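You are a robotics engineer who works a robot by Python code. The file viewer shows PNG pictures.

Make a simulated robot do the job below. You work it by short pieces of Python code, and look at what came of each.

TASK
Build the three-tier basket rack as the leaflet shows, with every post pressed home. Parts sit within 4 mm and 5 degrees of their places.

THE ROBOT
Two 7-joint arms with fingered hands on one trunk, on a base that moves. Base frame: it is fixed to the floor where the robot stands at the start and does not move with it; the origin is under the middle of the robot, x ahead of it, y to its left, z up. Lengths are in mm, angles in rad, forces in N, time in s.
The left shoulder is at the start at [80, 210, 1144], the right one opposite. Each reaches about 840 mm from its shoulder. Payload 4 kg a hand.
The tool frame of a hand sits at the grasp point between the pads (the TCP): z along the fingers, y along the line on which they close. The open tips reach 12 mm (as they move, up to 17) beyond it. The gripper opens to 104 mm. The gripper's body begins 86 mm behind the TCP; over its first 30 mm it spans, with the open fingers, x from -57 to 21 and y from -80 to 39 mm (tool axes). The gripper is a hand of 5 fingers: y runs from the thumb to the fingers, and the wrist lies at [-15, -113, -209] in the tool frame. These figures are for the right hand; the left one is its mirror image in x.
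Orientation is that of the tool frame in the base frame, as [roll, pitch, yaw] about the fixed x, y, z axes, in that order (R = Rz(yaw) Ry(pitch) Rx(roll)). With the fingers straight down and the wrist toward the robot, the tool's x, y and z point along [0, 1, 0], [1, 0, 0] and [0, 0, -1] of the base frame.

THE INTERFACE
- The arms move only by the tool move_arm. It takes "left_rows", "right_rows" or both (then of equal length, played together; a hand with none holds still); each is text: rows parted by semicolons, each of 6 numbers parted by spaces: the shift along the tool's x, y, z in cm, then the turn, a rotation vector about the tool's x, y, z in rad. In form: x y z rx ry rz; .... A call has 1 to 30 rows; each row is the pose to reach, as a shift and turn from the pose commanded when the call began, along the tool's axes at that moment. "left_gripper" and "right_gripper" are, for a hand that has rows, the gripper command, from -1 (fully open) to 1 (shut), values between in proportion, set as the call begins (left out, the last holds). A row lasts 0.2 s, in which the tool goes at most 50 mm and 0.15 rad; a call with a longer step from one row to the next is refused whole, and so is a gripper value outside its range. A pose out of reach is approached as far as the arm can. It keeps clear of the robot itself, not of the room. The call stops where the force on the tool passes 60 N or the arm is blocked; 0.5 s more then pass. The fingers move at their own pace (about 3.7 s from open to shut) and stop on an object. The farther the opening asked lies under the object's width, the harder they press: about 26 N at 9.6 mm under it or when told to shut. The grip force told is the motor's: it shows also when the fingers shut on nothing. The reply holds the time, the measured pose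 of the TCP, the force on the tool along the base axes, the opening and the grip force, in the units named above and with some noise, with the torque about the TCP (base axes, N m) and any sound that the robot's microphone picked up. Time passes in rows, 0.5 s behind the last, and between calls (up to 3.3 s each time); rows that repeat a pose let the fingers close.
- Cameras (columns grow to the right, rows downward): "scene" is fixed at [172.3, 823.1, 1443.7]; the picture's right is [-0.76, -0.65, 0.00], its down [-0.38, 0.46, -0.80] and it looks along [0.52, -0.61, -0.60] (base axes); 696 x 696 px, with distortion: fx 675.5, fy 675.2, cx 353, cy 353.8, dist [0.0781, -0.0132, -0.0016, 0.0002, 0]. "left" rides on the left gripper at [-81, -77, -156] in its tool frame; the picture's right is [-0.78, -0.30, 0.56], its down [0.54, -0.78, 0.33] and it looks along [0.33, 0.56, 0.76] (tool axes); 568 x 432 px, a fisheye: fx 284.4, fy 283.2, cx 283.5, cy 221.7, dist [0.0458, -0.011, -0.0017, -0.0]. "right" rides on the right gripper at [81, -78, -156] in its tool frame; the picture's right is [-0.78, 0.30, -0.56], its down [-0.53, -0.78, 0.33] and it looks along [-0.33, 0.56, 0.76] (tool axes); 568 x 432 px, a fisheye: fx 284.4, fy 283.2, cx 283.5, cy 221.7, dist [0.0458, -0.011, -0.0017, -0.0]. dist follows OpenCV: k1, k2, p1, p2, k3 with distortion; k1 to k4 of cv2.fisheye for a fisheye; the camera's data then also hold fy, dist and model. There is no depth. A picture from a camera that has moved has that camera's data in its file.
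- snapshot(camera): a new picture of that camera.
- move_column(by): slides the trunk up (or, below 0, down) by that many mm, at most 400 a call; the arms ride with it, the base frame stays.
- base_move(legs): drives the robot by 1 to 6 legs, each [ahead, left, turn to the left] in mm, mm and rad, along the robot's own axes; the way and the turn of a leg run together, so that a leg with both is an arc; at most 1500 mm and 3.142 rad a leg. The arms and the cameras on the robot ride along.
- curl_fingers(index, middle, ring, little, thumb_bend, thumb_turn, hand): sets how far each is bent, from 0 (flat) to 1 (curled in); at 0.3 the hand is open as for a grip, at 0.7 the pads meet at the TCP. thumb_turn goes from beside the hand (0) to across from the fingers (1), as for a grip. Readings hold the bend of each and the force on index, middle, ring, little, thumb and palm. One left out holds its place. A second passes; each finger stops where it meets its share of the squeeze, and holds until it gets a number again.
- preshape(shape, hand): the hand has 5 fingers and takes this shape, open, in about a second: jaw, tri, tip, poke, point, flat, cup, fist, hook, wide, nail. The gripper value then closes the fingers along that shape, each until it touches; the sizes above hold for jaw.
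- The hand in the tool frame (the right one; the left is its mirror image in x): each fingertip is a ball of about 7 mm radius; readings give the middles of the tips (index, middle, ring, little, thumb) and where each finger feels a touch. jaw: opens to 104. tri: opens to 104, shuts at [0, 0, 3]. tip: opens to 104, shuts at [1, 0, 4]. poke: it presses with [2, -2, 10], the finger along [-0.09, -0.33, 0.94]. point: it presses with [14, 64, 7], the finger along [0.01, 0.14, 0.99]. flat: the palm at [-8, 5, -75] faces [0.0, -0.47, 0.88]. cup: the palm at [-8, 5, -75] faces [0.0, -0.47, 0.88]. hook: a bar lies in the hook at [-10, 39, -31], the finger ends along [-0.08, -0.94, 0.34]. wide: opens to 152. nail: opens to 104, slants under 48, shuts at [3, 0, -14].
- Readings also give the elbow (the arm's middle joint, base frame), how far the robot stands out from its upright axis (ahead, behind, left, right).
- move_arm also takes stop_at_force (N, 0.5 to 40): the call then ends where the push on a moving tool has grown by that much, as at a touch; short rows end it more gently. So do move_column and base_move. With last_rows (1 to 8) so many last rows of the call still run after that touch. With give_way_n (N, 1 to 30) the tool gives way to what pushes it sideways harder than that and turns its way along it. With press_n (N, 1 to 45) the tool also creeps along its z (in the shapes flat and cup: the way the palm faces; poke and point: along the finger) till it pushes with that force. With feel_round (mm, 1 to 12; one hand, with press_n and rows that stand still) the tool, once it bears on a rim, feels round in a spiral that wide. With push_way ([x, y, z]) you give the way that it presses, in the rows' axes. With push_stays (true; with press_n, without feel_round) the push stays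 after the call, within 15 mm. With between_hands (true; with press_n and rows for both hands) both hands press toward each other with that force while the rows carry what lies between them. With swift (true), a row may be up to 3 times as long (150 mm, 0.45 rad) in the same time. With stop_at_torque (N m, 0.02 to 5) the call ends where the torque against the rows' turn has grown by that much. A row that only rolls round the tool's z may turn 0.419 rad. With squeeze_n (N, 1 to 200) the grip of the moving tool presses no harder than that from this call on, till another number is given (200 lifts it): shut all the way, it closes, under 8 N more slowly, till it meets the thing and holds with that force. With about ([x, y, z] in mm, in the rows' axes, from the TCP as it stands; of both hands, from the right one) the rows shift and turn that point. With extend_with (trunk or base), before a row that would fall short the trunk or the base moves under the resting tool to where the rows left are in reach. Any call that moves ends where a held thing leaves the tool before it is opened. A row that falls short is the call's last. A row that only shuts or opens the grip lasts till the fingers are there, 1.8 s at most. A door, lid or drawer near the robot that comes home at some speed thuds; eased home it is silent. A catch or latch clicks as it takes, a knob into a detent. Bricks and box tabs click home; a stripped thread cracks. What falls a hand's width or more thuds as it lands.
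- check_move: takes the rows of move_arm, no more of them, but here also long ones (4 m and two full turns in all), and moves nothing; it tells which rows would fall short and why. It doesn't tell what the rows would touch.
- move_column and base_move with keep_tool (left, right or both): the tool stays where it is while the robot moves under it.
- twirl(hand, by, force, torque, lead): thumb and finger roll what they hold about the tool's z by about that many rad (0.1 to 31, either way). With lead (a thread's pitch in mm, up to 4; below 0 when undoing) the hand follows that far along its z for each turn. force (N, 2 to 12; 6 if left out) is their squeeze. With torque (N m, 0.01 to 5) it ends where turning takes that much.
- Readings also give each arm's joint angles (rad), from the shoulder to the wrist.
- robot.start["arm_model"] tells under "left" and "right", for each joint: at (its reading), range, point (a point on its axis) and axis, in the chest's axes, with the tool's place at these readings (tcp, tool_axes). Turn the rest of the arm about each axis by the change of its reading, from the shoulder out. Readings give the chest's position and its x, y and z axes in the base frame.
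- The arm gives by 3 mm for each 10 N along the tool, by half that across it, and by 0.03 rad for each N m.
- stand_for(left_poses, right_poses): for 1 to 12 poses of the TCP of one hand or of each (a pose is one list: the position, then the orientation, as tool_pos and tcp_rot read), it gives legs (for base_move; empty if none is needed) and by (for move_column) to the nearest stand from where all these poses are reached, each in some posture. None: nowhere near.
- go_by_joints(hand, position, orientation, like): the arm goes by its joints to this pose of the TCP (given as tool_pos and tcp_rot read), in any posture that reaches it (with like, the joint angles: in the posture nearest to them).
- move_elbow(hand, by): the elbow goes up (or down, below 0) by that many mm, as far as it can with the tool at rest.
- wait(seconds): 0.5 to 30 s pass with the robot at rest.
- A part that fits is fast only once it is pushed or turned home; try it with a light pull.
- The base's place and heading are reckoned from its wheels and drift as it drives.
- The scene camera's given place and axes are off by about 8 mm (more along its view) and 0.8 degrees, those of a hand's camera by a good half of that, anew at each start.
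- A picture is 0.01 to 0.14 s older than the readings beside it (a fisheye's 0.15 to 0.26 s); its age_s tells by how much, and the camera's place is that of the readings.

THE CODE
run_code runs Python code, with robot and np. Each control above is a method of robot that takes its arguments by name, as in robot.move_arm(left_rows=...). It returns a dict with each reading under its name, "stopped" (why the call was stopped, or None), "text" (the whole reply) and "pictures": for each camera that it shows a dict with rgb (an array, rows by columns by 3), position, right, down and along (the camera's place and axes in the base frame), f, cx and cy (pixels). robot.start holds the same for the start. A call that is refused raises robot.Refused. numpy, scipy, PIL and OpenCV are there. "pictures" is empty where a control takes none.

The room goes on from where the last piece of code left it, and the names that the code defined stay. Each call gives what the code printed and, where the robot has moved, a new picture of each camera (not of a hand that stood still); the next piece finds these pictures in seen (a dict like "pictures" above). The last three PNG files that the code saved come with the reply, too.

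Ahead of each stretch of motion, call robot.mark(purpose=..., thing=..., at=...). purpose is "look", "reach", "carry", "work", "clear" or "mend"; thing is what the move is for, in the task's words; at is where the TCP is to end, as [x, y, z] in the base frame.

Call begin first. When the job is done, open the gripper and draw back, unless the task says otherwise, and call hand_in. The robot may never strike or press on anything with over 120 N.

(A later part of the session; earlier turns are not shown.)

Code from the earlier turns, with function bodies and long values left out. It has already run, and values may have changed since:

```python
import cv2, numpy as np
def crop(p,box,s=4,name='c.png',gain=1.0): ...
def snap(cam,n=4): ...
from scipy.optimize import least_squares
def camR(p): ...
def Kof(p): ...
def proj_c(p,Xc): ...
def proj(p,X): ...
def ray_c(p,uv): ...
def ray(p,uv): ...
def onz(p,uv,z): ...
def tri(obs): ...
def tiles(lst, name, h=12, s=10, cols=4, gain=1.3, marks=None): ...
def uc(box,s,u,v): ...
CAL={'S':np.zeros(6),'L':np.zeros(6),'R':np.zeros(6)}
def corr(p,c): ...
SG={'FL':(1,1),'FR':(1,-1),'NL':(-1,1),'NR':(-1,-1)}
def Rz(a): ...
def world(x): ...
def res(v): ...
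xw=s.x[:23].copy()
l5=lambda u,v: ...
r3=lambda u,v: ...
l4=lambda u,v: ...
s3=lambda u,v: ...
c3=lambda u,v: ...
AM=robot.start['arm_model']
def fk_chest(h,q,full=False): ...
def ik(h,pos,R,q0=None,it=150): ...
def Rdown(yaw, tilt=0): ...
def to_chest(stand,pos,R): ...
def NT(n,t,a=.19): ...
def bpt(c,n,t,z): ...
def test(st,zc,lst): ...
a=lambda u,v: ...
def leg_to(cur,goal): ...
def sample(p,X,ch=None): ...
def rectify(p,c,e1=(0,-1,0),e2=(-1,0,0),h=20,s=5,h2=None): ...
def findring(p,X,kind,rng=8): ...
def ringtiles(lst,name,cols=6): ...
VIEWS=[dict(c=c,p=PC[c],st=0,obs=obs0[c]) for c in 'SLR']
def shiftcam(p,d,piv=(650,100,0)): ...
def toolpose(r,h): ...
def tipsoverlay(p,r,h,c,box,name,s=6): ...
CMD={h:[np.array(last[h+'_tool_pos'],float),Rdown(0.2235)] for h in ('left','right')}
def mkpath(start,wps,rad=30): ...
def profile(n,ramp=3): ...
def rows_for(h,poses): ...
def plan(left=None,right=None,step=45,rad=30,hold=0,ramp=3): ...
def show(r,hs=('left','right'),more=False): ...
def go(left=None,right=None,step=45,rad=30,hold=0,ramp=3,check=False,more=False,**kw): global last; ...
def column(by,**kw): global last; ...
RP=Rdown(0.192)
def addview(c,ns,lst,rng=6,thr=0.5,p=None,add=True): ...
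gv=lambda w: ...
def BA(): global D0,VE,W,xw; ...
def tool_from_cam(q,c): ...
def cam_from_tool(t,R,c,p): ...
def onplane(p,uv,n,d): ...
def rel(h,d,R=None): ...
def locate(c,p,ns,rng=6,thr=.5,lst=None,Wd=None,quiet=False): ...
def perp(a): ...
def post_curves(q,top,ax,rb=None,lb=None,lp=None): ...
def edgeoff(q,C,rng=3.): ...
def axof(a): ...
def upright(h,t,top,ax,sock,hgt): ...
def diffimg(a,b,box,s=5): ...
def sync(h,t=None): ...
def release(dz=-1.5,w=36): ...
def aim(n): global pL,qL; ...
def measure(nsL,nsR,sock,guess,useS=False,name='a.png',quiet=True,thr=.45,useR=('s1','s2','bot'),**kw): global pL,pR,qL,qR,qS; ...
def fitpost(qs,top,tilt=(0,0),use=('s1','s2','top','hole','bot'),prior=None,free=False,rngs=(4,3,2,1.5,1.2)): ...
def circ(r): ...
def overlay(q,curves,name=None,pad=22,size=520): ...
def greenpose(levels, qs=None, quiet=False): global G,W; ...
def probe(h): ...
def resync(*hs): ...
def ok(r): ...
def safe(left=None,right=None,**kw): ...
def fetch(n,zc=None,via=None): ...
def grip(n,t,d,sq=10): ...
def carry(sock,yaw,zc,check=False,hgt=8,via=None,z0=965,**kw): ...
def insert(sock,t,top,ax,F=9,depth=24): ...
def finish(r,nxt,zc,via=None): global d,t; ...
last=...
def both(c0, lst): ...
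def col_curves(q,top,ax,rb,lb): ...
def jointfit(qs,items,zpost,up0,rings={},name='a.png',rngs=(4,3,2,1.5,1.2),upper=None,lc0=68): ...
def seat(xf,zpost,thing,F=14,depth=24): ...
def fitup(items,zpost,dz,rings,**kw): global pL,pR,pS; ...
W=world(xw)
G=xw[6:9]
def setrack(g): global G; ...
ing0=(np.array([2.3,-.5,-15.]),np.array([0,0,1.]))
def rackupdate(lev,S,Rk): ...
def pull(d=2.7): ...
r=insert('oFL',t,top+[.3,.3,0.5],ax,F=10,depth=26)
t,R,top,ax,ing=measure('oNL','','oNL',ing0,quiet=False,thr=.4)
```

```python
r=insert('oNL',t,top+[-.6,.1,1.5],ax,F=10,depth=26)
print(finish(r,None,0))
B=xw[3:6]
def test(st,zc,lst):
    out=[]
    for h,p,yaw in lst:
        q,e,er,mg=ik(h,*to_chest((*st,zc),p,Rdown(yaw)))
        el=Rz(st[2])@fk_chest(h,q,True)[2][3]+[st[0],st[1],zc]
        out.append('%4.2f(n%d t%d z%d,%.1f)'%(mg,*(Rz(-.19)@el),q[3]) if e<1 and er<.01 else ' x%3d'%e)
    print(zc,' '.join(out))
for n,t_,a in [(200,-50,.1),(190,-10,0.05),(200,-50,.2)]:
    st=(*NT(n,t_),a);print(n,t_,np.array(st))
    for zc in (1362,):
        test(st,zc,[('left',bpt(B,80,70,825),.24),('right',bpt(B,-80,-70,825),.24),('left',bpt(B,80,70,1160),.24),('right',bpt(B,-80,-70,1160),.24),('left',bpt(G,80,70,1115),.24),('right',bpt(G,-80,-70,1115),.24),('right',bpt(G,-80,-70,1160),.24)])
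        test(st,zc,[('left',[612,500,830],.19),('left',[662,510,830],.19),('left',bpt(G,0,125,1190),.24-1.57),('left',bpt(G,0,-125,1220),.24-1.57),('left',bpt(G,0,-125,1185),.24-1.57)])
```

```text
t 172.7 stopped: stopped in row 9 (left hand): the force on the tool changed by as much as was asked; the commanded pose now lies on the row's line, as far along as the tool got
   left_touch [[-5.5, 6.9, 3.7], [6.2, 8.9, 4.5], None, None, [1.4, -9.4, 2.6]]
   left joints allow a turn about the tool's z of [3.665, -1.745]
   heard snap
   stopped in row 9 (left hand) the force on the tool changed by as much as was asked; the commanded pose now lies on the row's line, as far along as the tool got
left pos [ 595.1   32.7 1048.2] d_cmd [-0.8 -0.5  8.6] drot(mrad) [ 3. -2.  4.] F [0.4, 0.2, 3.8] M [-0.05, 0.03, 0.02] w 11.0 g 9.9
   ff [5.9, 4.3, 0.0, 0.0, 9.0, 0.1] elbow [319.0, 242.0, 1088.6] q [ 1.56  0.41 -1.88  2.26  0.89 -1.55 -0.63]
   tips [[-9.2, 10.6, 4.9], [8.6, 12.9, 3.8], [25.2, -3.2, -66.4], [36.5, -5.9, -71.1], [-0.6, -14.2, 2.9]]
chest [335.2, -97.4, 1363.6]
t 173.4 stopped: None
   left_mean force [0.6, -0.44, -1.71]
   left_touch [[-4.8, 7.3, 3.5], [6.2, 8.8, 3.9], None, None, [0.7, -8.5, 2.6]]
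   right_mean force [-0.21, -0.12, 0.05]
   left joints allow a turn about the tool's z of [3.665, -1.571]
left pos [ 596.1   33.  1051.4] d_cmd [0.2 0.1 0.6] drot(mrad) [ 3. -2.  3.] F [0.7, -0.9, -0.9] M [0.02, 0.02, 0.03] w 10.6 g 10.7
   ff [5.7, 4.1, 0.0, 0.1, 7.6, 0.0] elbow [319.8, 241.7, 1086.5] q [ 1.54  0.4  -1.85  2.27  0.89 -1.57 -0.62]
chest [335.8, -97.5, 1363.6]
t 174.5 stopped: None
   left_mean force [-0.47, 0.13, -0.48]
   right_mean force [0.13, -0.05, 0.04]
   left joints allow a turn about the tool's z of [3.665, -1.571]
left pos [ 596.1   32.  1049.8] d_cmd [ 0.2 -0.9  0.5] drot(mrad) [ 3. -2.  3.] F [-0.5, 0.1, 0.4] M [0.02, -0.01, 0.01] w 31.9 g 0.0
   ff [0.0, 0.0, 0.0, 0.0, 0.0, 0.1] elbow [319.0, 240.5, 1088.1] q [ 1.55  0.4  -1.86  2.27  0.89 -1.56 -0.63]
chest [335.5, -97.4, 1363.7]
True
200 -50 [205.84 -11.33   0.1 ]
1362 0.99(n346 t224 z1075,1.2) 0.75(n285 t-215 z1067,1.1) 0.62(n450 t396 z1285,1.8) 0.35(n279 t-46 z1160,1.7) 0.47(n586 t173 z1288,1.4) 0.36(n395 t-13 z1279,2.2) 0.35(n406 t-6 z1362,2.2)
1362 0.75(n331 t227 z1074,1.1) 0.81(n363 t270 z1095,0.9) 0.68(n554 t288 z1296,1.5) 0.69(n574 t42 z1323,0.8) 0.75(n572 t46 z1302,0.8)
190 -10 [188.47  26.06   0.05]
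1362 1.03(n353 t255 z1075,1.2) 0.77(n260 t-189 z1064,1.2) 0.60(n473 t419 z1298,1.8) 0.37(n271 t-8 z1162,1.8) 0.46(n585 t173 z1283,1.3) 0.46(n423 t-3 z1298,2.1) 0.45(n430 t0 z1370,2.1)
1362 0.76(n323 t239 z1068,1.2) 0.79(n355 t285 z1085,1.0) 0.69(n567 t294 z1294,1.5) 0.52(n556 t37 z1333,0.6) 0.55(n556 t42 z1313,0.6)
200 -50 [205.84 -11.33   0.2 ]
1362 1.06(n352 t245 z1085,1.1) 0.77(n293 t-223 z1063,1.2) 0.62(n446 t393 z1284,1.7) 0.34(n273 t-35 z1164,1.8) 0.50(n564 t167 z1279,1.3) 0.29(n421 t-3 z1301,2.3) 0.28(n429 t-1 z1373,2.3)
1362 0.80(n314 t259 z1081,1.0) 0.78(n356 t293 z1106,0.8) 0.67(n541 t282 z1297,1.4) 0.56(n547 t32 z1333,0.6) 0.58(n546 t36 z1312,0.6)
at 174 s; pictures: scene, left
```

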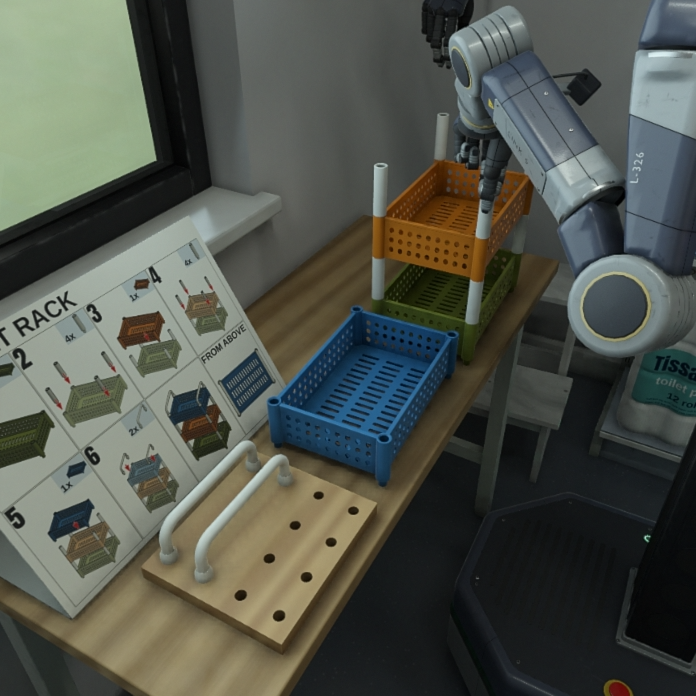

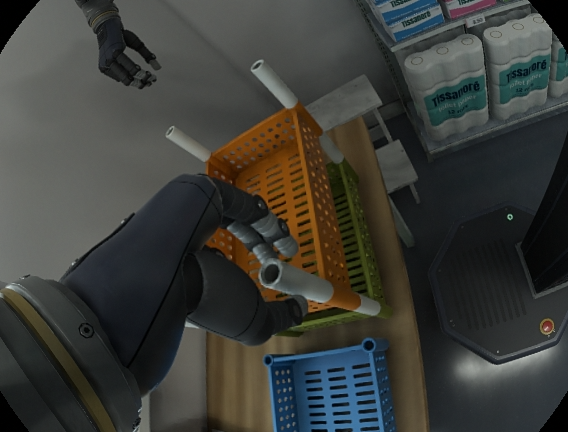

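```python
resync('left','right');p=CMD['left'][0]
robot.mark(purpose='clear',thing='post',at=[690,130,1125])
r=safe(left=[([p[0],p[1],1125],CMD['left'][1]),([690,130,1125],Rdown(-.6))],rad=35,left_gripper=gv(26))
cur=(*last['chest position'][:2],0.222);goal=(*NT(200,-40),0.08)
robot.mark(purpose='reach',thing='blue basket',at=bpt(B,80,70,825).round().tolist())
r=robot.base_move(legs=[leg_to(cur,goal)]);last=r;resync('left','right');show(r);print(r['robot x, y, heading'])
Rb=Rdown(B[2]);gl=bpt(B,80,70,825);gr=bpt(B,-80,-70,825)
wl=[(gl+[0,0,150],Rb),(gl,Rb)];wr=[([660,-100,1125],Rdown(.8)),(gr+[-2,10,300],Rb),(gr,Rb)]
go(left=wl,right=wr,check=True,rad=40);
```

```text
t 176.5 stopped: None
   left joints allow a turn about the tool's z of [3.316, -0.873]
left pos [ 689.6  129.1 1125. ] d_cmd [-0.4 -0.9  0. ] drot(mrad) [-3.  3. -4.] F [0.5, 1.0, -0.1] M [0.01, 0.0, 0.02] w 27.7 g 0.0
   ff [0.0, 0.1, 0.0, 0.0, 0.1, 0.0] elbow [414.1, 294.6, 1119.6] q [ 0.97  0.66 -1.04  2.14  0.96 -1.69 -0.17]
chest [335.8, -97.1, 1363.7]
t 178.5 stopped: None
left pos [ 580.9  179.  1125.3] d_cmd [-0.2  1.5  0.2] drot(mrad) [-2.  1. -2.] F [-0.6, -0.3, 0.3] M [0.0, -0.03, 0.0] w 27.7 g 0.1
   ff [0.1, 0.0, 0.0, 0.0, 0.0, 0.0] elbow [328.3, 375.6, 1119.1] q [ 0.97  0.66 -1.04  2.14  0.96 -1.69 -0.17]
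right pos [ 742.2 -316.4 1105.3] d_cmd [-1.1  1.1  1. ] drot(mrad) [-1.  1.  1.] F [-0.3, 0.2, 0.3] M [-0.01, 0.01, 0.02] w 30.2 g 0.1
   ff [0.1, 0.1, 0.0, 0.1, 0.1, 0.1] elbow [593.1, -193.3, 1404.2] q [ 0.12  1.68  2.    0.96 -1.53 -1.81 -2.49]
chest [200.0, -0.2, 1362.5]
[197.2, 0.7, 0.095]
21 right hand would fall short: row 9 (row 9: the arm would meet the robot's body; short by 23.0 mm and 0.052 rad; another posture of the arm reaches the last pose; with extend_with the robot looks for a place from which the rows are in reach)
left fingertips at the last pose, as now bent (base frame): [[731.0, 306.0, 821.0], [727.0, 324.0, 822.0], [697.0, 333.0, 881.0], [693.0, 344.0, 887.0], [690.0, 306.0, 822.0]]
right fingertips at the last pose, as now bent (base frame): [[607.0, 149.0, 821.0], [611.0, 133.0, 821.0], [587.0, 110.0, 880.0], [589.0, 99.0, 887.0], [565.0, 130.0, 822.0]]
at 178 s; pictures: scene, right, left
```

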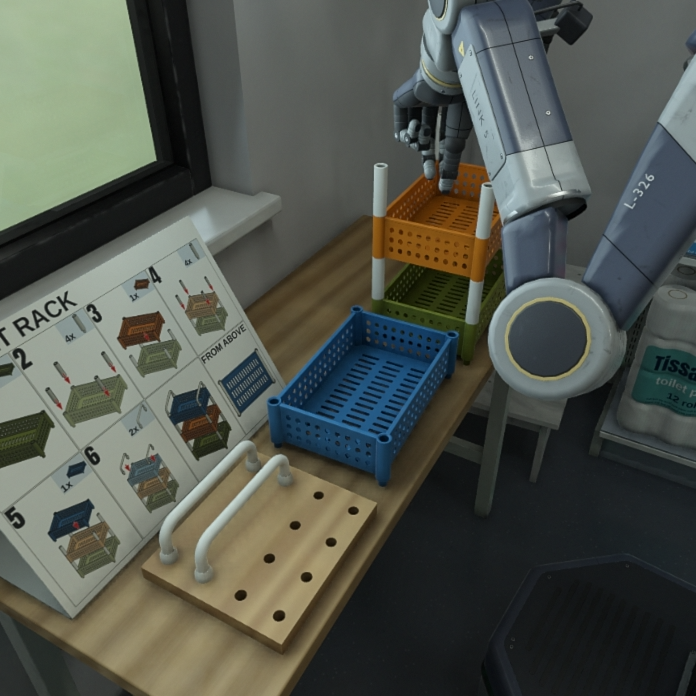

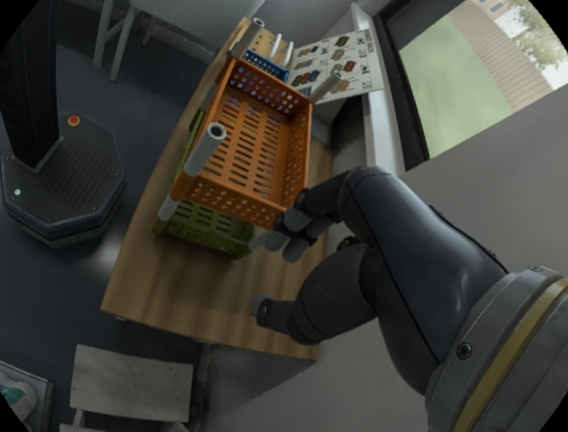

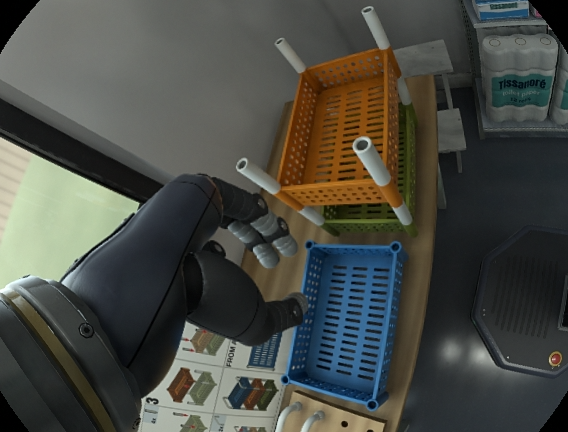

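```python
pL,_=snap('left',3);pR,_=snap('right',3);pS,_=snap('scene',5)
for k in SG: W['p'+k]=W['g'+k]+[0,0,220]
qL=corr(pL,CAL['L']);qR=corr(pR,CAL['R']);qS=dict(VIEWS[0]['q'],rgb=pS['rgb']);ob=[];lst=[]
for c,q,ns in (('L',qL,'bFL bFR bNL bNR pNL pFL pNR'),('R',qR,'pNR pNL'),('S',qS,'pFL')):
    for n in ns.split():
        Y,uv,sc=findring(q,W[n],n[0],10);print(c,n,(Y-W[n])[:2],round(sc,2));lst.append((q,Y,c+n))
        if sc>.5 and c!='S': ob.append((W[n],Y))
ringtiles(lst,'a.png',5)
s=least_squares(lambda d:np.concatenate([(Rz(d[2])@(X-[650,100,0])+[650+d[0],100+d[1],0]-Y)[:2] for X,Y in ob]+[[d[2]/.005]]),np.zeros(3),x_scale=[1,1,.005]);D2=s.x;print(D2*[1,1,1e3],s.fun.round(1))
for nm,via in dict(A=[([800,-250,1110],Rdown(.5)),([700,0,1110],Rdown(.3))],B=[([760,-200,1105],Rdown(.9)),([690,60,1105],Rdown(.6))],C=[([680,-30,1105],Rdown(1.3)),([640,150,1100],Rdown(1.0))],D=[([820,-300,1105],Rdown(.24))]).items():
    print(nm);go(left=wl,right=via+[(gr+[10,20,250 if nm=='C' else 280],Rdown(.7) if nm=='C' else Rb),(gr+[0,0,60],Rb),(gr,Rb)],check=True,rad=40)
```

```text
L bFL [-1.75  3.75] 0.68
L bFR [0.  3.5] 0.47
L bNL [-2.    2.25] 0.77
L bNR [0.   2.75] 0.71
L pNL [-1.   3.5] 0.77
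L pFL [0.   5.75] 0.83
L pNR [2.75 2.75] 0.74
R pNR [-0.75  5.5 ] 0.86
R pNL [-4.5   4.75] 0.66
S pFL [ 0.5  -0.25] 0.67
[-1.1   3.93  4.84] [-0.6  0.4 -0.2  1.2 -1.   0.9  0.2  0.2 -1.  -1.3 -2.3  1.2  1.2 -1.5  3.7 -1.1  1. ]
A
27 right hand would fall short: row 15 (row 15: the arm would meet the robot's body; short by 10.0 mm and 0.0 rad; another posture of the arm reaches the last pose; with extend_with the robot looks for a place from which the rows are in reach)
left fingertips at the last pose, as now bent (base frame): [[731.0, 306.0, 821.0], [727.0, 324.0, 822.0], [697.0, 333.0, 881.0], [693.0, 344.0, 887.0], [690.0, 306.0, 822.0]]
right fingertips at the last pose, as now bent (base frame): [[607.0, 149.0, 821.0], [611.0, 133.0, 821.0], [587.0, 110.0, 880.0], [589.0, 99.0, 887.0], [565.0, 130.0, 822.0]]
B
23 right hand would fall short: row 12 (row 12: the arm would meet the robot's body; short by 11.0 mm and 0.017 rad; another posture of the arm reaches the last pose; with extend_with the robot looks for a place from which the rows are in reach)
left fingertips at the last pose, as now bent (base frame): [[731.0, 306.0, 821.0], [727.0, 324.0, 822.0], [697.0, 333.0, 881.0], [693.0, 344.0, 887.0], [690.0, 306.0, 822.0]]
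right fingertips at the last pose, as now bent (base frame): [[607.0, 149.0, 821.0], [611.0, 133.0, 821.0], [587.0, 110.0, 880.0], [589.0, 99.0, 887.0], [565.0, 130.0, 822.0]]
C
22 right hand would fall short: row 11 (row 11: the arm would meet the robot's body; short by 11.0 mm and 0.017 rad; another posture of the arm reaches the last pose; with extend_with the robot looks for a place from which the rows are in reach)
left fingertips at the last pose, as now bent (base frame): [[731.0, 306.0, 821.0], [727.0, 324.0, 822.0], [697.0, 333.0, 881.0], [693.0, 344.0, 887.0], [690.0, 306.0, 822.0]]
right fingertips at the last pose, as now bent (base frame): [[607.0, 149.0, 821.0], [611.0, 133.0, 821.0], [587.0, 110.0, 880.0], [589.0, 99.0, 887.0], [565.0, 130.0, 822.0]]
D
30 right hand would fall short: row 18 (row 18: the arm would meet the robot's body; short by 24.0 mm and 0.0 rad; another posture of the arm reaches the last pose; with extend_with the robot looks for a place from which the rows are in reach)
left fingertips at the last pose, as now bent (base frame): [[731.0, 306.0, 821.0], [727.0, 324.0, 822.0], [697.0, 333.0, 881.0], [693.0, 344.0, 887.0], [690.0, 306.0, 822.0]]
right fingertips at the last pose, as now bent (base frame): [[607.0, 149.0, 821.0], [611.0, 133.0, 821.0], [587.0, 110.0, 880.0], [589.0, 99.0, 887.0], [565.0, 130.0, 822.0]]
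at 178 s; pictures: scene, a.png
```

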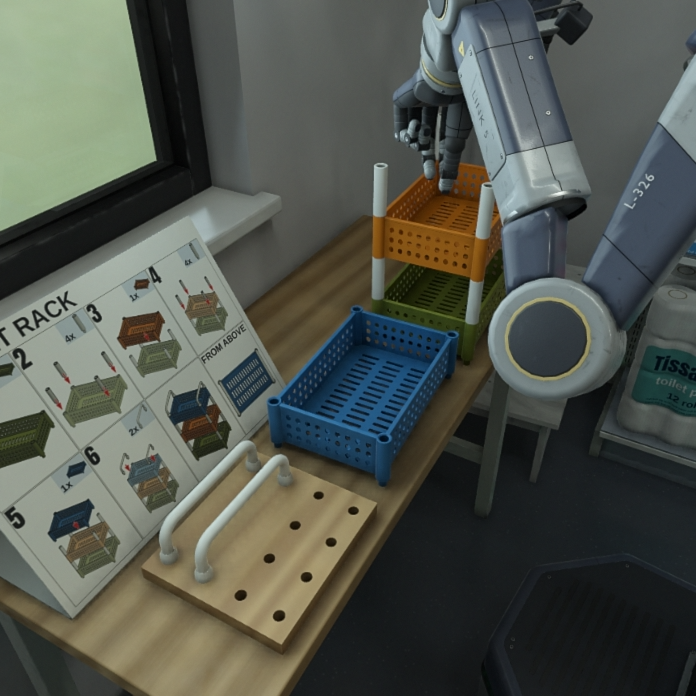

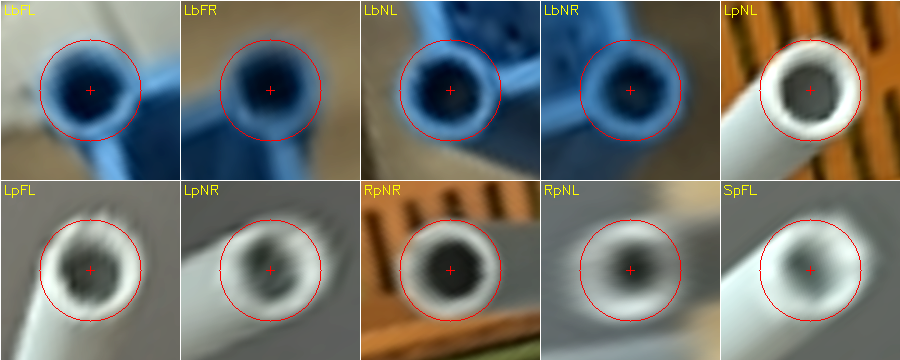

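```python
def T2(X): return Rz(D2[2])@(np.array(X,float)-[650,100,0])+[650+D2[0],100+D2[1],0]
for n in W: W[n]=T2(W[n])
for i in (3,6,9,12): xw[i:i+2]=T2([*xw[i:i+2],0])[:2];xw[i+2]+=D2[2]
for V in VIEWS: V['q']=shiftcam(V['q'],D2)
B,G=xw[3:6],xw[6:9]
r=robot.move_elbow(hand='right',by=-260);last=r;resync('left','right');show(r)
Rb=Rdown(B[2]);gl=bpt(B,80,70,825);gr=bpt(B,-80,-70,825);pl=bpt(G,80,70,1115);pr=bpt(G,-80,-70,1115);Rg=Rdown(G[2])
wl=[(gl+[0,0,150],Rb),(gl,Rb)];wr=[([670,-100,1115],Rdown(.9)),(gr+[0,15,290],Rdown(.35)),(gr+[0,0,100],Rb),(gr,Rb)]
go(left=wl,right=wr,check=True,rad=40)
up=np.array([0,0,335.])
wl2=[(gl+[0,0,200],Rb),(gl+[0,0,150],Rb),(gl+[0,0,100],Rb),(gl,Rb),(gl+up,Rb),(pl+[0,0,45],Rg),(pl,Rg)];wr2=wr+[(gr+up,Rb),(pr+[0,0,45],Rg),(pr,Rg)]
print(robot.check_move(left_rows=rows_for('left',wl2),right_rows=rows_for('right',wr2))['text'])
```

```text
t 179.6 stopped: None
   right hand out of reach, approached as far as the arm can row 1
left pos [ 581.6  177.  1124.4] d_cmd [ 0.5 -0.5 -0.7] drot(mrad) [-2.  1. -2.] F [-0.5, 0.8, 0.4] M [0.02, -0.01, 0.03] w 27.7 g 0.1
   ff [0.0, 0.0, 0.0, 0.0, 0.0, 0.0] elbow [328.9, 379.0, 1117.5] q [ 0.97  0.66 -1.04  2.14  0.96 -1.69 -0.17]
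right pos [ 742.8 -317.9 1105. ] d_cmd [-0.5 -0.4  0.7] drot(mrad) [-1. -0. -1.] F [-0.7, 0.5, -0.3] M [0.04, 0.0, 0.02] w 30.2 g 0.1
   ff [0.0, 0.0, 0.0, 0.0, 0.1, 0.0] elbow [598.2, -177.5, 1336.9] q [ 0.08  1.48  1.61  0.96 -1.13 -2.   -2.44]
chest [201.3, -1.2, 1361.9]
21 right hand would fall short: row 9 (row 9: the arm would meet the robot's body; short by 21.0 mm and 0.052 rad; another posture of the arm reaches the last pose; with extend_with the robot looks for a place from which the rows are in reach)
left fingertips at the last pose, as now bent (base frame): [[729.0, 311.0, 821.0], [725.0, 328.0, 822.0], [694.0, 337.0, 881.0], [691.0, 348.0, 887.0], [688.0, 310.0, 822.0]]
right fingertips at the last pose, as now bent (base frame): [[606.0, 152.0, 821.0], [610.0, 137.0, 821.0], [586.0, 113.0, 880.0], [588.0, 102.0, 887.0], [564.0, 134.0, 822.0]]
right hand would fall short: row 2 (row 2: the arm would meet the robot's body; short by 190.0 mm and 0.384 rad; another posture of the arm reaches the last pose; with extend_with the robot looks for a place from which the rows are in reach)
left fingertips at the last pose, as now bent (base frame): [[788.0, 17.0, 1111.0], [783.0, 34.0, 1112.0], [753.0, 43.0, 1171.0], [750.0, 55.0, 1177.0], [747.0, 16.0, 1112.0]]
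right fingertips at the last pose, as now bent (base frame): [[663.0, -140.0, 1111.0], [666.0, -155.0, 1111.0], [642.0, -179.0, 1170.0], [644.0, -190.0, 1177.0], [621.0, -158.0, 1112.0]]
at 180 s; pictures: scene
```

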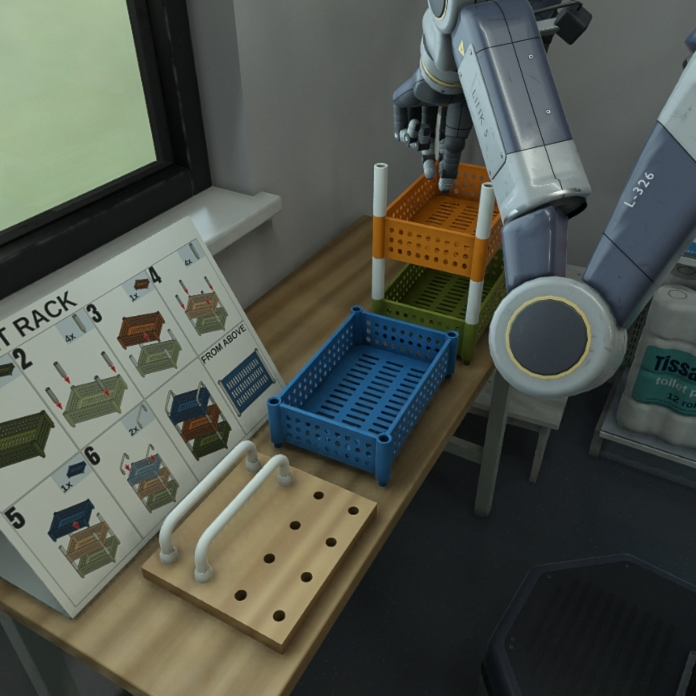

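```python
r=column(78,keep_tool='both');resync('left','right')
for nm,via in dict(O=[([670,-100,1105],Rdown(.9))],O2=[([690,-100,1105],Rdown(.4))],A=[([780,-230,1105],Rdown(.5)),([680,0,1105],Rdown(.7))],B=[([750,-200,1105],Rdown(.9)),([680,60,1105],Rdown(.7))]).items():
    Pn=plan(wl,via+[(gr+[5,20,275],Rdown(.4)),(gr+[0,0,60],Rb),(gr,Rb)],rad=40);print(nm,len(Pn['left']),robot.check_move(**{h+'_rows':rows_for(h,v) for h,v in Pn.items()})['text'].split('\n')[0])
```

```text
t 181.3 stopped: None
left pos [ 581.7  177.5 1125.1] d_cmd [ 0.6  0.  -0. ] drot(mrad) [-2.  1. -2.] F [-0.1, 0.0, 0.3] M [0.01, 0.01, 0.01] w 27.7 g 0.0
   ff [0.1, 0.1, 0.0, 0.1, 0.0, 0.0] elbow [268.9, 321.5, 1160.2] q [ 1.2   0.38 -1.27  2.07  0.74 -1.56 -0.44]
right pos [ 742.9 -318.4 1103.1] d_cmd [-0.4 -0.9 -1.2] drot(mrad) [ 1.  0. -1.] F [-0.2, -0.1, -0.5] M [0.01, -0.02, 0.01] w 30.2 g 0.0
   ff [0.0, 0.1, 0.0, 0.1, 0.0, 0.0] elbow [591.3, -191.8, 1376.7] q [ 0.11  1.35  1.67  0.87 -1.06 -1.87 -2.46]
chest [200.8, -0.6, 1438.0]
O 20 every row is in reach
O2 24 every row is in reach
A 27 every row is in reach
B 23 every row is in reach
at 181 s; pictures: scene
```

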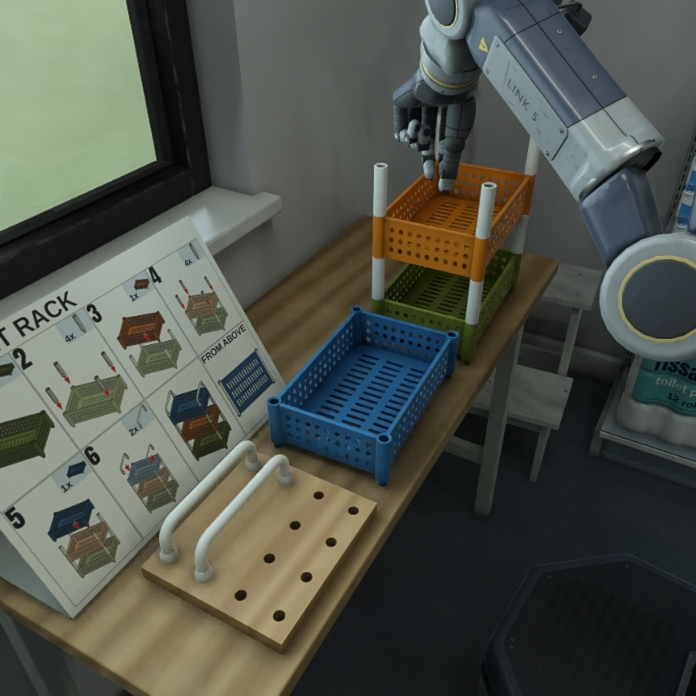

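```python
gl=bpt(B,80,80,825);gr=bpt(B,-80,-76,825)
wl=[(gl+[0,0,150],Rb),(gl+[0,0,40],Rb)];wr=[([670,-100,1108],Rdown(.9)),(gr+[0,8,280],Rdown(.35)),(gr+[0,0,100],Rb),(gr+[0,0,40],Rb)]
Pl=plan(left=wl,rad=40)['left'];Pr=plan(right=wr,rad=35)['right'];print(len(Pl),len(Pr));Pl+= [Pl[-1]]*(len(Pr)-len(Pl))
a=dict(left_rows=rows_for('left',Pl),right_rows=rows_for('right',Pr))
rc=robot.check_move(**a);print(rc['text'].split('\n')[0])
if 'every row' in rc['text']:
    robot.mark(purpose='reach',thing='blue basket',at=gl.round().tolist())
    last=r=robot.move_arm(**a,left_gripper=gv(26),right_gripper=gv(26));resync('left','right');show(r,more=True)
    lst=[];pL,_=snap('left',3);pR,_=snap('right',3)
    qL=locate('L',pL,'bFL bFR bNL bNR',lst=lst,thr=.6);qR=locate('R',pR,'bFL bFR bNL bNR',lst=lst,thr=.6);ringtiles(lst,'a.png',4)
    tl,Rl=tool_from_cam(qL,'L');tr,Rr=tool_from_cam(qR,'R');print(gl-tl,gr-tr)
```

```text
13 19
every row is in reach
t 186.9 stopped: None
   left joints allow a turn about the tool's z of [1.396, -1.571]
   right joints allow a turn about the tool's z of [0.0, 0.0]
left pos [703.6 324.9 865.7] d_cmd [-1.4  0.8  0.6] drot(mrad) [ 3. -3. -2.] F [0.5, 1.2, 0.3] M [0.02, -0.01, 0.0] w 27.7 g 0.0
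   ff [0.1, 0.0, 0.0, 0.1, 0.1, 0.0] elbow [300.1, 310.5, 1157.5] q [ 0.87  0.37 -1.09  1.03  0.12 -0.61  0.36]
   tips [[-9.3, 20.0, 4.2], [9.2, 19.9, 3.1], [25.0, -7.0, -55.8], [37.0, -7.8, -61.5], [0.1, -20.0, 2.5]]
right pos [588.2 133.2 866. ] d_cmd [ 0.1 -0.   0.9] drot(mrad) [-2. -4.  3.] F [-1.0, 0.1, 0.5] M [0.02, -0.04, 0.04] w 25.3 g 0.1
   ff [0.0, 0.0, 0.0, 0.0, 0.0, 0.0] elbow [281.9, 62.3, 1303.5] q [-1.47  1.05  2.33  1.04 -1.06 -0.05 -0.33]
   tips [[8.4, 20.0, 4.6], [-7.2, 19.3, 3.9], [-24.5, -7.6, -55.0], [-36.9, -8.1, -60.7], [-0.4, -20.9, 2.7]]
chest [200.4, 0.4, 1438.4]
L bFL [-2.   1.5] 0.23 | L bFR [-1. -1.] 0.69 | L bNL [6. 6.] -1.0 | L bNR [6. 6.] -1.0 | 
  fix [-0.6 -0.4  0.6  0.1 -1.2 -0.7] res [-0.2 -0. ]
R bFL [0.5  0.75] 0.71 | R bFR [ 1.5 -3.5] 0.35 | R bNL [-1.25 -0.25] 0.8 | R bNR [-1.5   0.25] 0.23 | 
  fix [-0.2 -0.9  1.  -0.8 -0.1  0.1] res [-0.3  0.4  0.3 -0.4]
[ -0.03  -2.24 -40.56] [  0.79   0.24 -40.1 ]
at 187 s; pictures: scene, right, left, a.png
```

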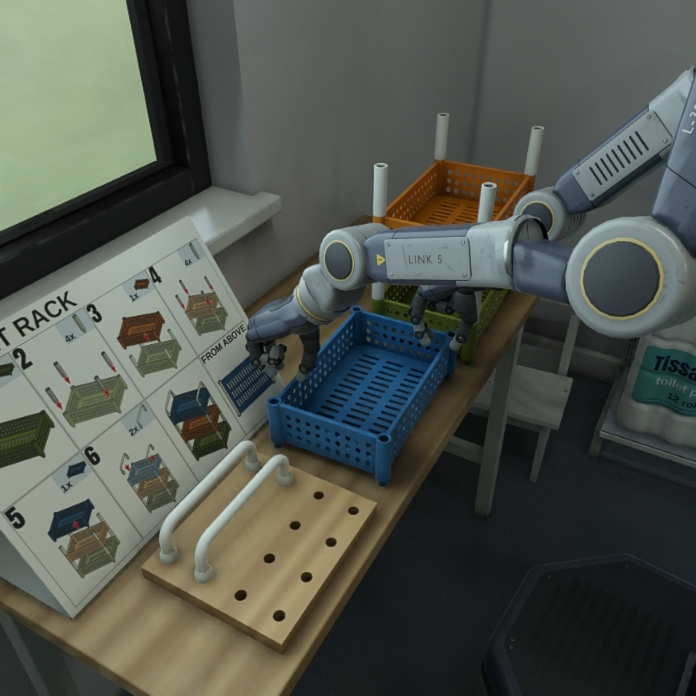

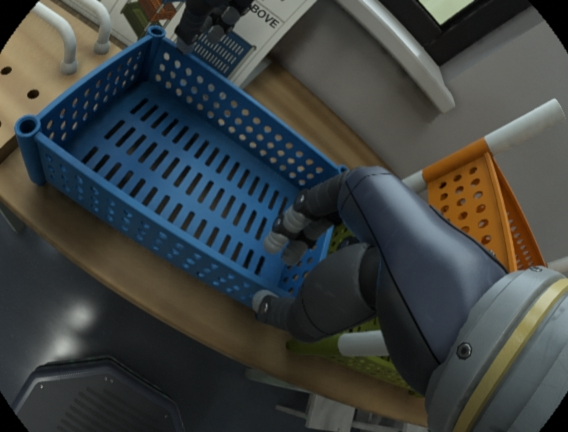

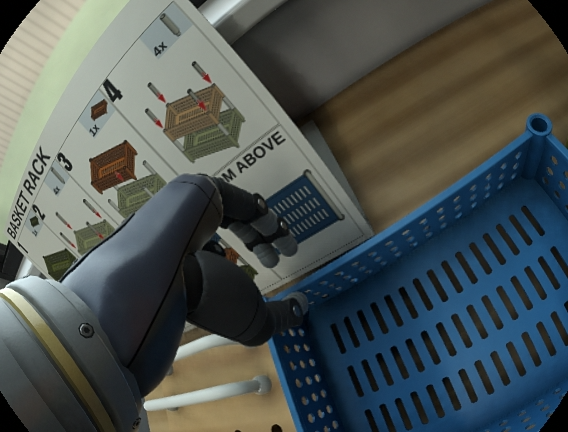

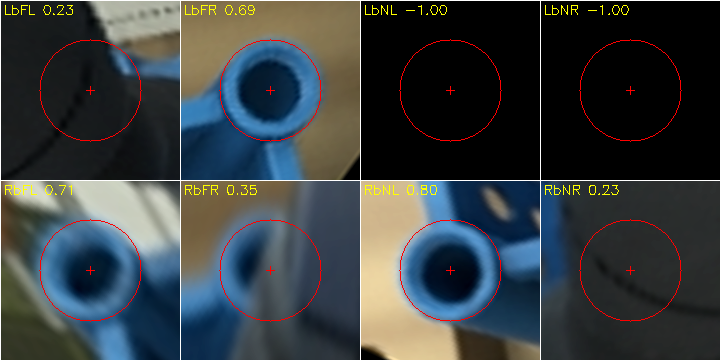

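```python
dl=gl-tl;dr=gr-tr
c0=np.r_[B[:2],865];dxy=np.r_[G[:2]-B[:2],0];da=G[2]-B[2];print(dxy,da)
def carrytest():
    w=both(c0,[(np.array([0,0,-40.]),0.),(np.array([-2,6,302.]),0.),(dxy+[0,0,298],da),(dxy+[0,0,238],da)])
    Pn=plan(**w,step=34,rad=22);print(len(Pn['left']),robot.check_move(**{h+'_rows':rows_for(h,v) for h,v in Pn.items()})['text'].split('left fingertips')[0])
carrytest()
def swivel(h,pos,R,n=24):
    ch=np.array(last['chest position']);A=np.array(last['chest axes']).T;p=A.T@(pos-ch);Rr_=A.T@R;out=[]
    rg=np.array(AM[h]['range']);rs=np.random.RandomState(0)
    for i in range(n):
        q0=np.array(last[h+'_joint angles'])+rs.randn(7)*.8
        q,e,er,mg=ik(h,p,Rr_,np.clip(q0,rg[:,0],rg[:,1]),it=25)
        if e<1 and er<.01: out.append((A@fk_chest(h,q,True)[2][3]+ch,q))
    for el,q in sorted(out,key=lambda o:o[1][2]): print(el.round(),q.round(2))
swivel('right',CMD['right'][0],CMD['right'][1])
```

```text
[  57.56 -292.86    0.  ] -0.012242785544095192
25 every row is in reach

[ 246.   24. 1249.] [-1.62  0.86  2.    1.03 -1.27 -0.28  0.29]
[ 260.   44. 1272.] [-1.56  0.95  2.14  1.03 -1.33 -0.18  0.18]
[ 276.   57. 1291.] [-1.5   1.01  2.25  1.03 -1.35 -0.1   0.05]
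[ 291.   66. 1306.] [-1.45  1.07  2.35  1.03 -1.18 -0.04 -0.25]
[ 293.   67. 1307.] [-1.44  1.07  2.36  1.03 -1.08 -0.03 -0.37]
[ 294.   67. 1308.] [-1.44  1.07  2.37  1.03 -1.   -0.02 -0.46]
[ 295.   68. 1309.] [-1.43  1.08  2.38  1.03 -0.89 -0.02 -0.58]
[ 296.   68. 1309.] [-1.43  1.08  2.38  1.03 -0.85 -0.02 -0.61]
[ 298.   69. 1311.] [-1.43  1.08  2.39  1.03 -0.5  -0.02 -0.97]
[ 298.   69. 1311.] [-1.43  1.08  2.39  1.03 -0.5  -0.01 -0.98]
[ 299.   69. 1312.] [-1.42  1.09  2.39  1.03 -0.3  -0.01 -1.18]
[ 300.   69. 1313.] [-1.42  1.09  2.4   1.03  0.01 -0.01 -1.5 ]
[ 300.   70. 1313.] [-1.42  1.09  2.4   1.03  0.13 -0.01 -1.63]
[ 301.   70. 1314.] [-1.42  1.09  2.41  1.03  0.41 -0.01 -1.91]
[ 301.   70. 1314.] [-1.42  1.09  2.41  1.03  0.45 -0.01 -1.95]
[ 302.   70. 1314.] [-1.41  1.1   2.41  1.03  0.58 -0.02 -2.09]
[ 303.   70. 1315.] [-1.41  1.1   2.42  1.03  0.74 -0.02 -2.26]
[ 305.   71. 1317.] [-1.4   1.1   2.43  1.03  1.   -0.02 -2.53]
[ 328.   76. 1333.] [-1.33  1.16  2.55  1.03 -1.79  0.11  0.11]
[ 332.   76. 1335.] [-1.32  1.16  2.56  1.03 -1.79  0.12  0.08]
[ 332.   76. 1335.] [-1.32  1.16  2.57  1.03 -1.79  0.12  0.08]
at 187 s; pictures: scene
```

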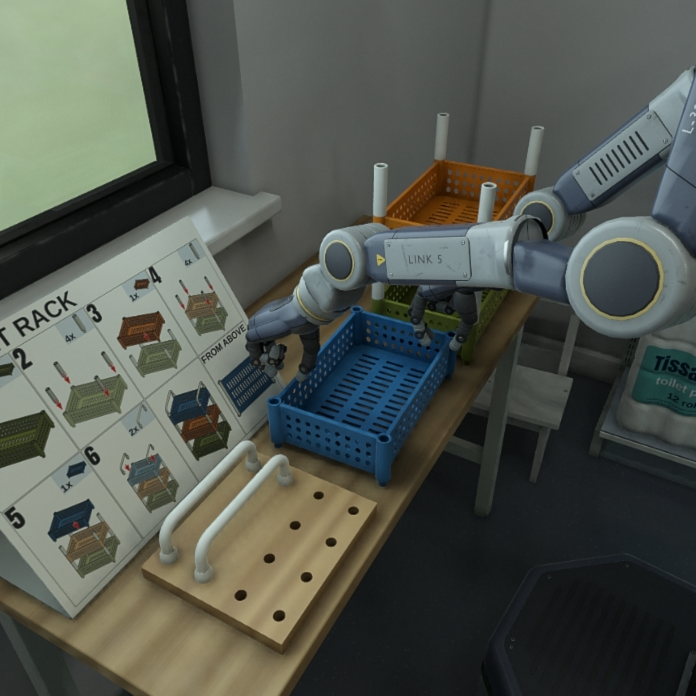

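```python
r=safe(left=[rel('left',[dl[0],dl[1],-12]),rel('left',dl)],right=[rel('right',[dr[0],dr[1],-12]),rel('right',dr)],step=18,ramp=2)
r=go(left=[rel('left',[0,0,0])],right=[rel('right',[0,0,0])],left_gripper=1,right_gripper=1,squeeze_n=15,more=True)
lst=[];pL,_=snap('left',3);pR,_=snap('right',3)
qLb=locate('L',pL,'bFR',lst=lst,thr=.55);qRb=locate('R',pR,'bFL bNL',lst=lst,thr=.55)
resync('left','right');c0=np.r_[B[:2],825]
w=both(c0,[(np.array([-2,6,340.]),0.),(dxy+[0,0,336],da),(dxy+[0,0,320],da)])
go(**w,step=29,rad=22,check=True);
```

```text
t 188.1 stopped: None
   left joints allow a turn about the tool's z of [0.175, -1.396]
   right joints allow a turn about the tool's z of [0.0, 0.0]
left pos [705.7 321.3 824.7] d_cmd [ 0.7 -0.6  0.2] drot(mrad) [ 3. -3.  0.] F [0.0, -0.3, -0.6] M [-0.01, 0.02, 0.04] w 27.7 g 0.0
   ff [0.0, 0.0, 0.1, 0.0, 0.0, 0.0] elbow [315.4, 306.2, 1157.5] q [ 0.76  0.4  -1.05  0.84  0.09 -0.46  0.45]
right pos [589.5 132.6 824.8] d_cmd [ 0.6 -0.9 -0.2] drot(mrad) [-2. -4.  2.] F [-0.5, -0.5, 0.0] M [0.02, 0.0, 0.0] w 25.3 g 0.1
   ff [0.0, 0.1, 0.0, 0.1, 0.0, 0.0] elbow [324.2, 55.8, 1289.8] q [-1.32  1.    2.47  0.84 -1.13  0.11 -0.44]
chest [200.5, 0.5, 1438.4]
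t 190.2 stopped: None
   left_mean force [0.22, -0.14, 0.03]
   left_touch [[-9.3, -0.7, 3.5], [7.9, -0.2, 3.6], None, None, [0.4, -3.0, 3.0]]
   right_mean force [-0.11, -0.09, -0.01]
   right_touch [[7.8, 0.1, 4.0], [-6.8, -1.2, 3.3], None, None, [-0.6, -2.5, 1.4]]
   left joints allow a turn about the tool's z of [0.175, -1.396]
   right joints allow a turn about the tool's z of [0.0, 0.0]
left pos [705.7 321.6 824.3] d_cmd [ 0.7 -0.3 -0.2] drot(mrad) [ 3. -3.  0.] F [0.7, 1.1, 0.1] M [0.01, -0.05, 0.07] w 0.0 g 14.7
   ff [9.1, 5.5, 0.0, 0.1, 13.8, 0.0] elbow [315.4, 306.2, 1157.5] q [ 0.75  0.4  -1.05  0.84  0.08 -0.46  0.45]
   tips [[-10.4, 4.0, 4.7], [8.1, 5.4, 4.0], [25.1, -6.7, -61.0], [36.0, -8.1, -67.0], [-0.3, -8.1, 3.7]]
right pos [589.5 132.5 824.6] d_cmd [ 0.6 -1.  -0.4] drot(mrad) [-2. -4.  2.] F [-0.7, -1.2, -1.2] M [-0.01, -0.01, -0.05] w 0.0 g 15.3
   ff [6.3, 6.7, 0.0, 0.0, 13.7, 0.1] elbow [324.2, 55.8, 1289.8] q [-1.32  1.    2.47  0.84 -1.13  0.11 -0.44]
   tips [[7.4, 4.2, 3.9], [-6.8, 3.4, 2.8], [-24.9, -6.6, -61.2], [-35.2, -8.0, -68.3], [0.1, -9.5, 1.9]]
chest [200.7, 0.6, 1438.3]
L bFR [-0.5  -1.75] 0.7 | 
  fix [-0.8 -0.1  1.  -0.4 -1.4 -0.4] res [-0.2  0. ]
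R bFL [0.75 2.75] 0.25 | R bNL [-1.75 -0.5 ] 0.79 | 
  fix [ 0.8 -0.9  0.4  0.3  0.9  1.1] res [ 0.1 -0.1]
26 every row is in reach
left fingertips at the last pose, as now bent (base frame): [[770.0, 20.0, 1141.0], [767.0, 38.0, 1142.0], [751.0, 51.0, 1206.0], [747.0, 62.0, 1212.0], [756.0, 27.0, 1142.0]]
right fingertips at the last pose, as now bent (base frame): [[647.0, -150.0, 1141.0], [651.0, -165.0, 1142.0], [644.0, -185.0, 1207.0], [646.0, -196.0, 1213.0], [636.0, -161.0, 1143.0]]
at 190 s; pictures: scene, right, left
```

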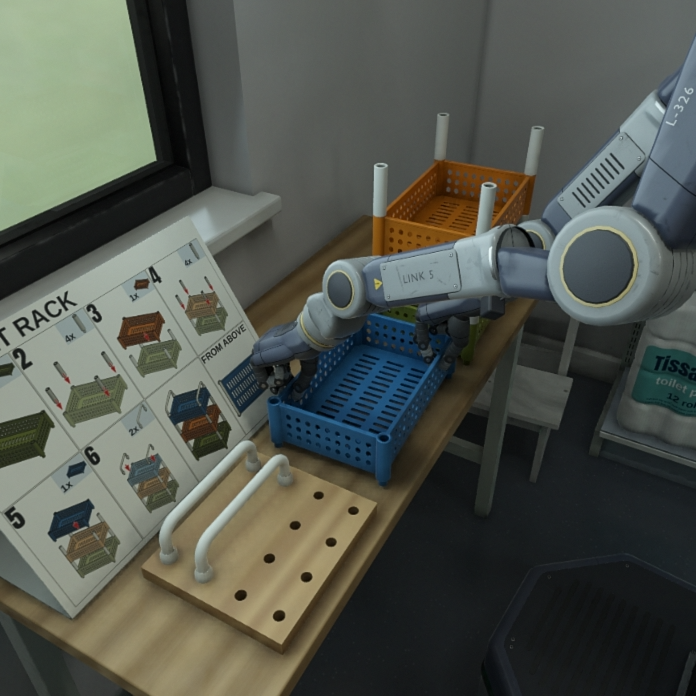

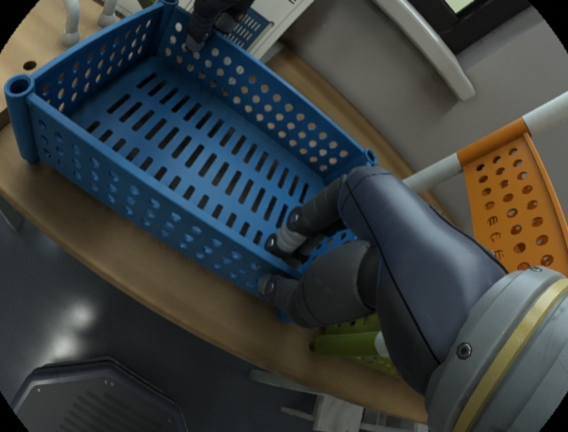

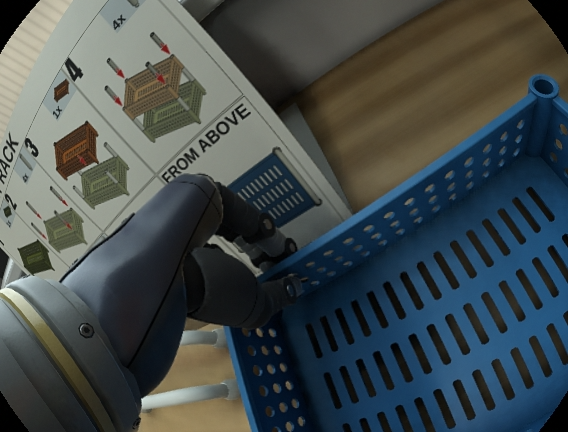

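```python
robot.mark(purpose='carry',thing='blue basket',at=(CMD['left'][0]+dxy+[0,0,290]).round().tolist())
wB=w
r=safe(left=wB['left'][:1],right=wB['right'][:1],step=29,more=True)
pS,_=snap('scene',4);crop(pS,(230,40,600,330),3,'a.png',1.3);
```

```text
t 193.8 stopped: None
   left_touch [[-8.8, -0.3, 4.4], [7.9, 0.0, 4.2], None, None, [-0.2, -2.7, 3.1]]
   right_touch [[7.4, 0.2, 4.5], [-6.6, 0.0, 3.9], None, None, [1.1, -3.0, 2.0]]
   left joints allow a turn about the tool's z of [3.316, -1.047]
   right joints allow a turn about the tool's z of [1.222, 0.0]
left pos [ 704.1  328.8 1165.2] d_cmd [1.4 0.9 0.7] drot(mrad) [ 2. -3.  0.] F [0.5, -0.7, -1.3] M [0.04, -0.03, 0.04] w 0.0 g 15.1
   ff [9.2, 5.0, 0.0, 0.1, 14.1, 0.0] elbow [350.6, 378.3, 1206.6] q [ 0.88  0.71 -0.94  1.77  0.38 -1.53  0.39]
   tips [[-9.6, 4.1, 4.4], [8.1, 4.9, 4.3], [25.4, -4.7, -66.2], [36.8, -5.4, -70.6], [-0.3, -8.1, 3.7]]
right pos [ 587.4  140.2 1164.6] d_cmd [ 0.5  0.7 -0.4] drot(mrad) [ 1. -3.  2.] F [-0.5, -0.1, -0.7] M [0.06, -0.01, 0.02] w 0.0 g 14.7
   ff [6.5, 6.8, 0.0, 0.0, 13.3, 0.1] elbow [185.1, 75.0, 1443.6] q [-1.79  1.56  1.8   1.75 -1.41 -0.7  -0.18]
   tips [[7.4, 4.2, 3.9], [-6.8, 3.4, 2.8], [-26.0, -4.7, -65.6], [-36.4, -5.6, -69.9], [0.7, -8.0, 2.5]]
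chest [200.5, 1.0, 1440.3]
at 194 s; pictures: scene, right, left, a.png
```

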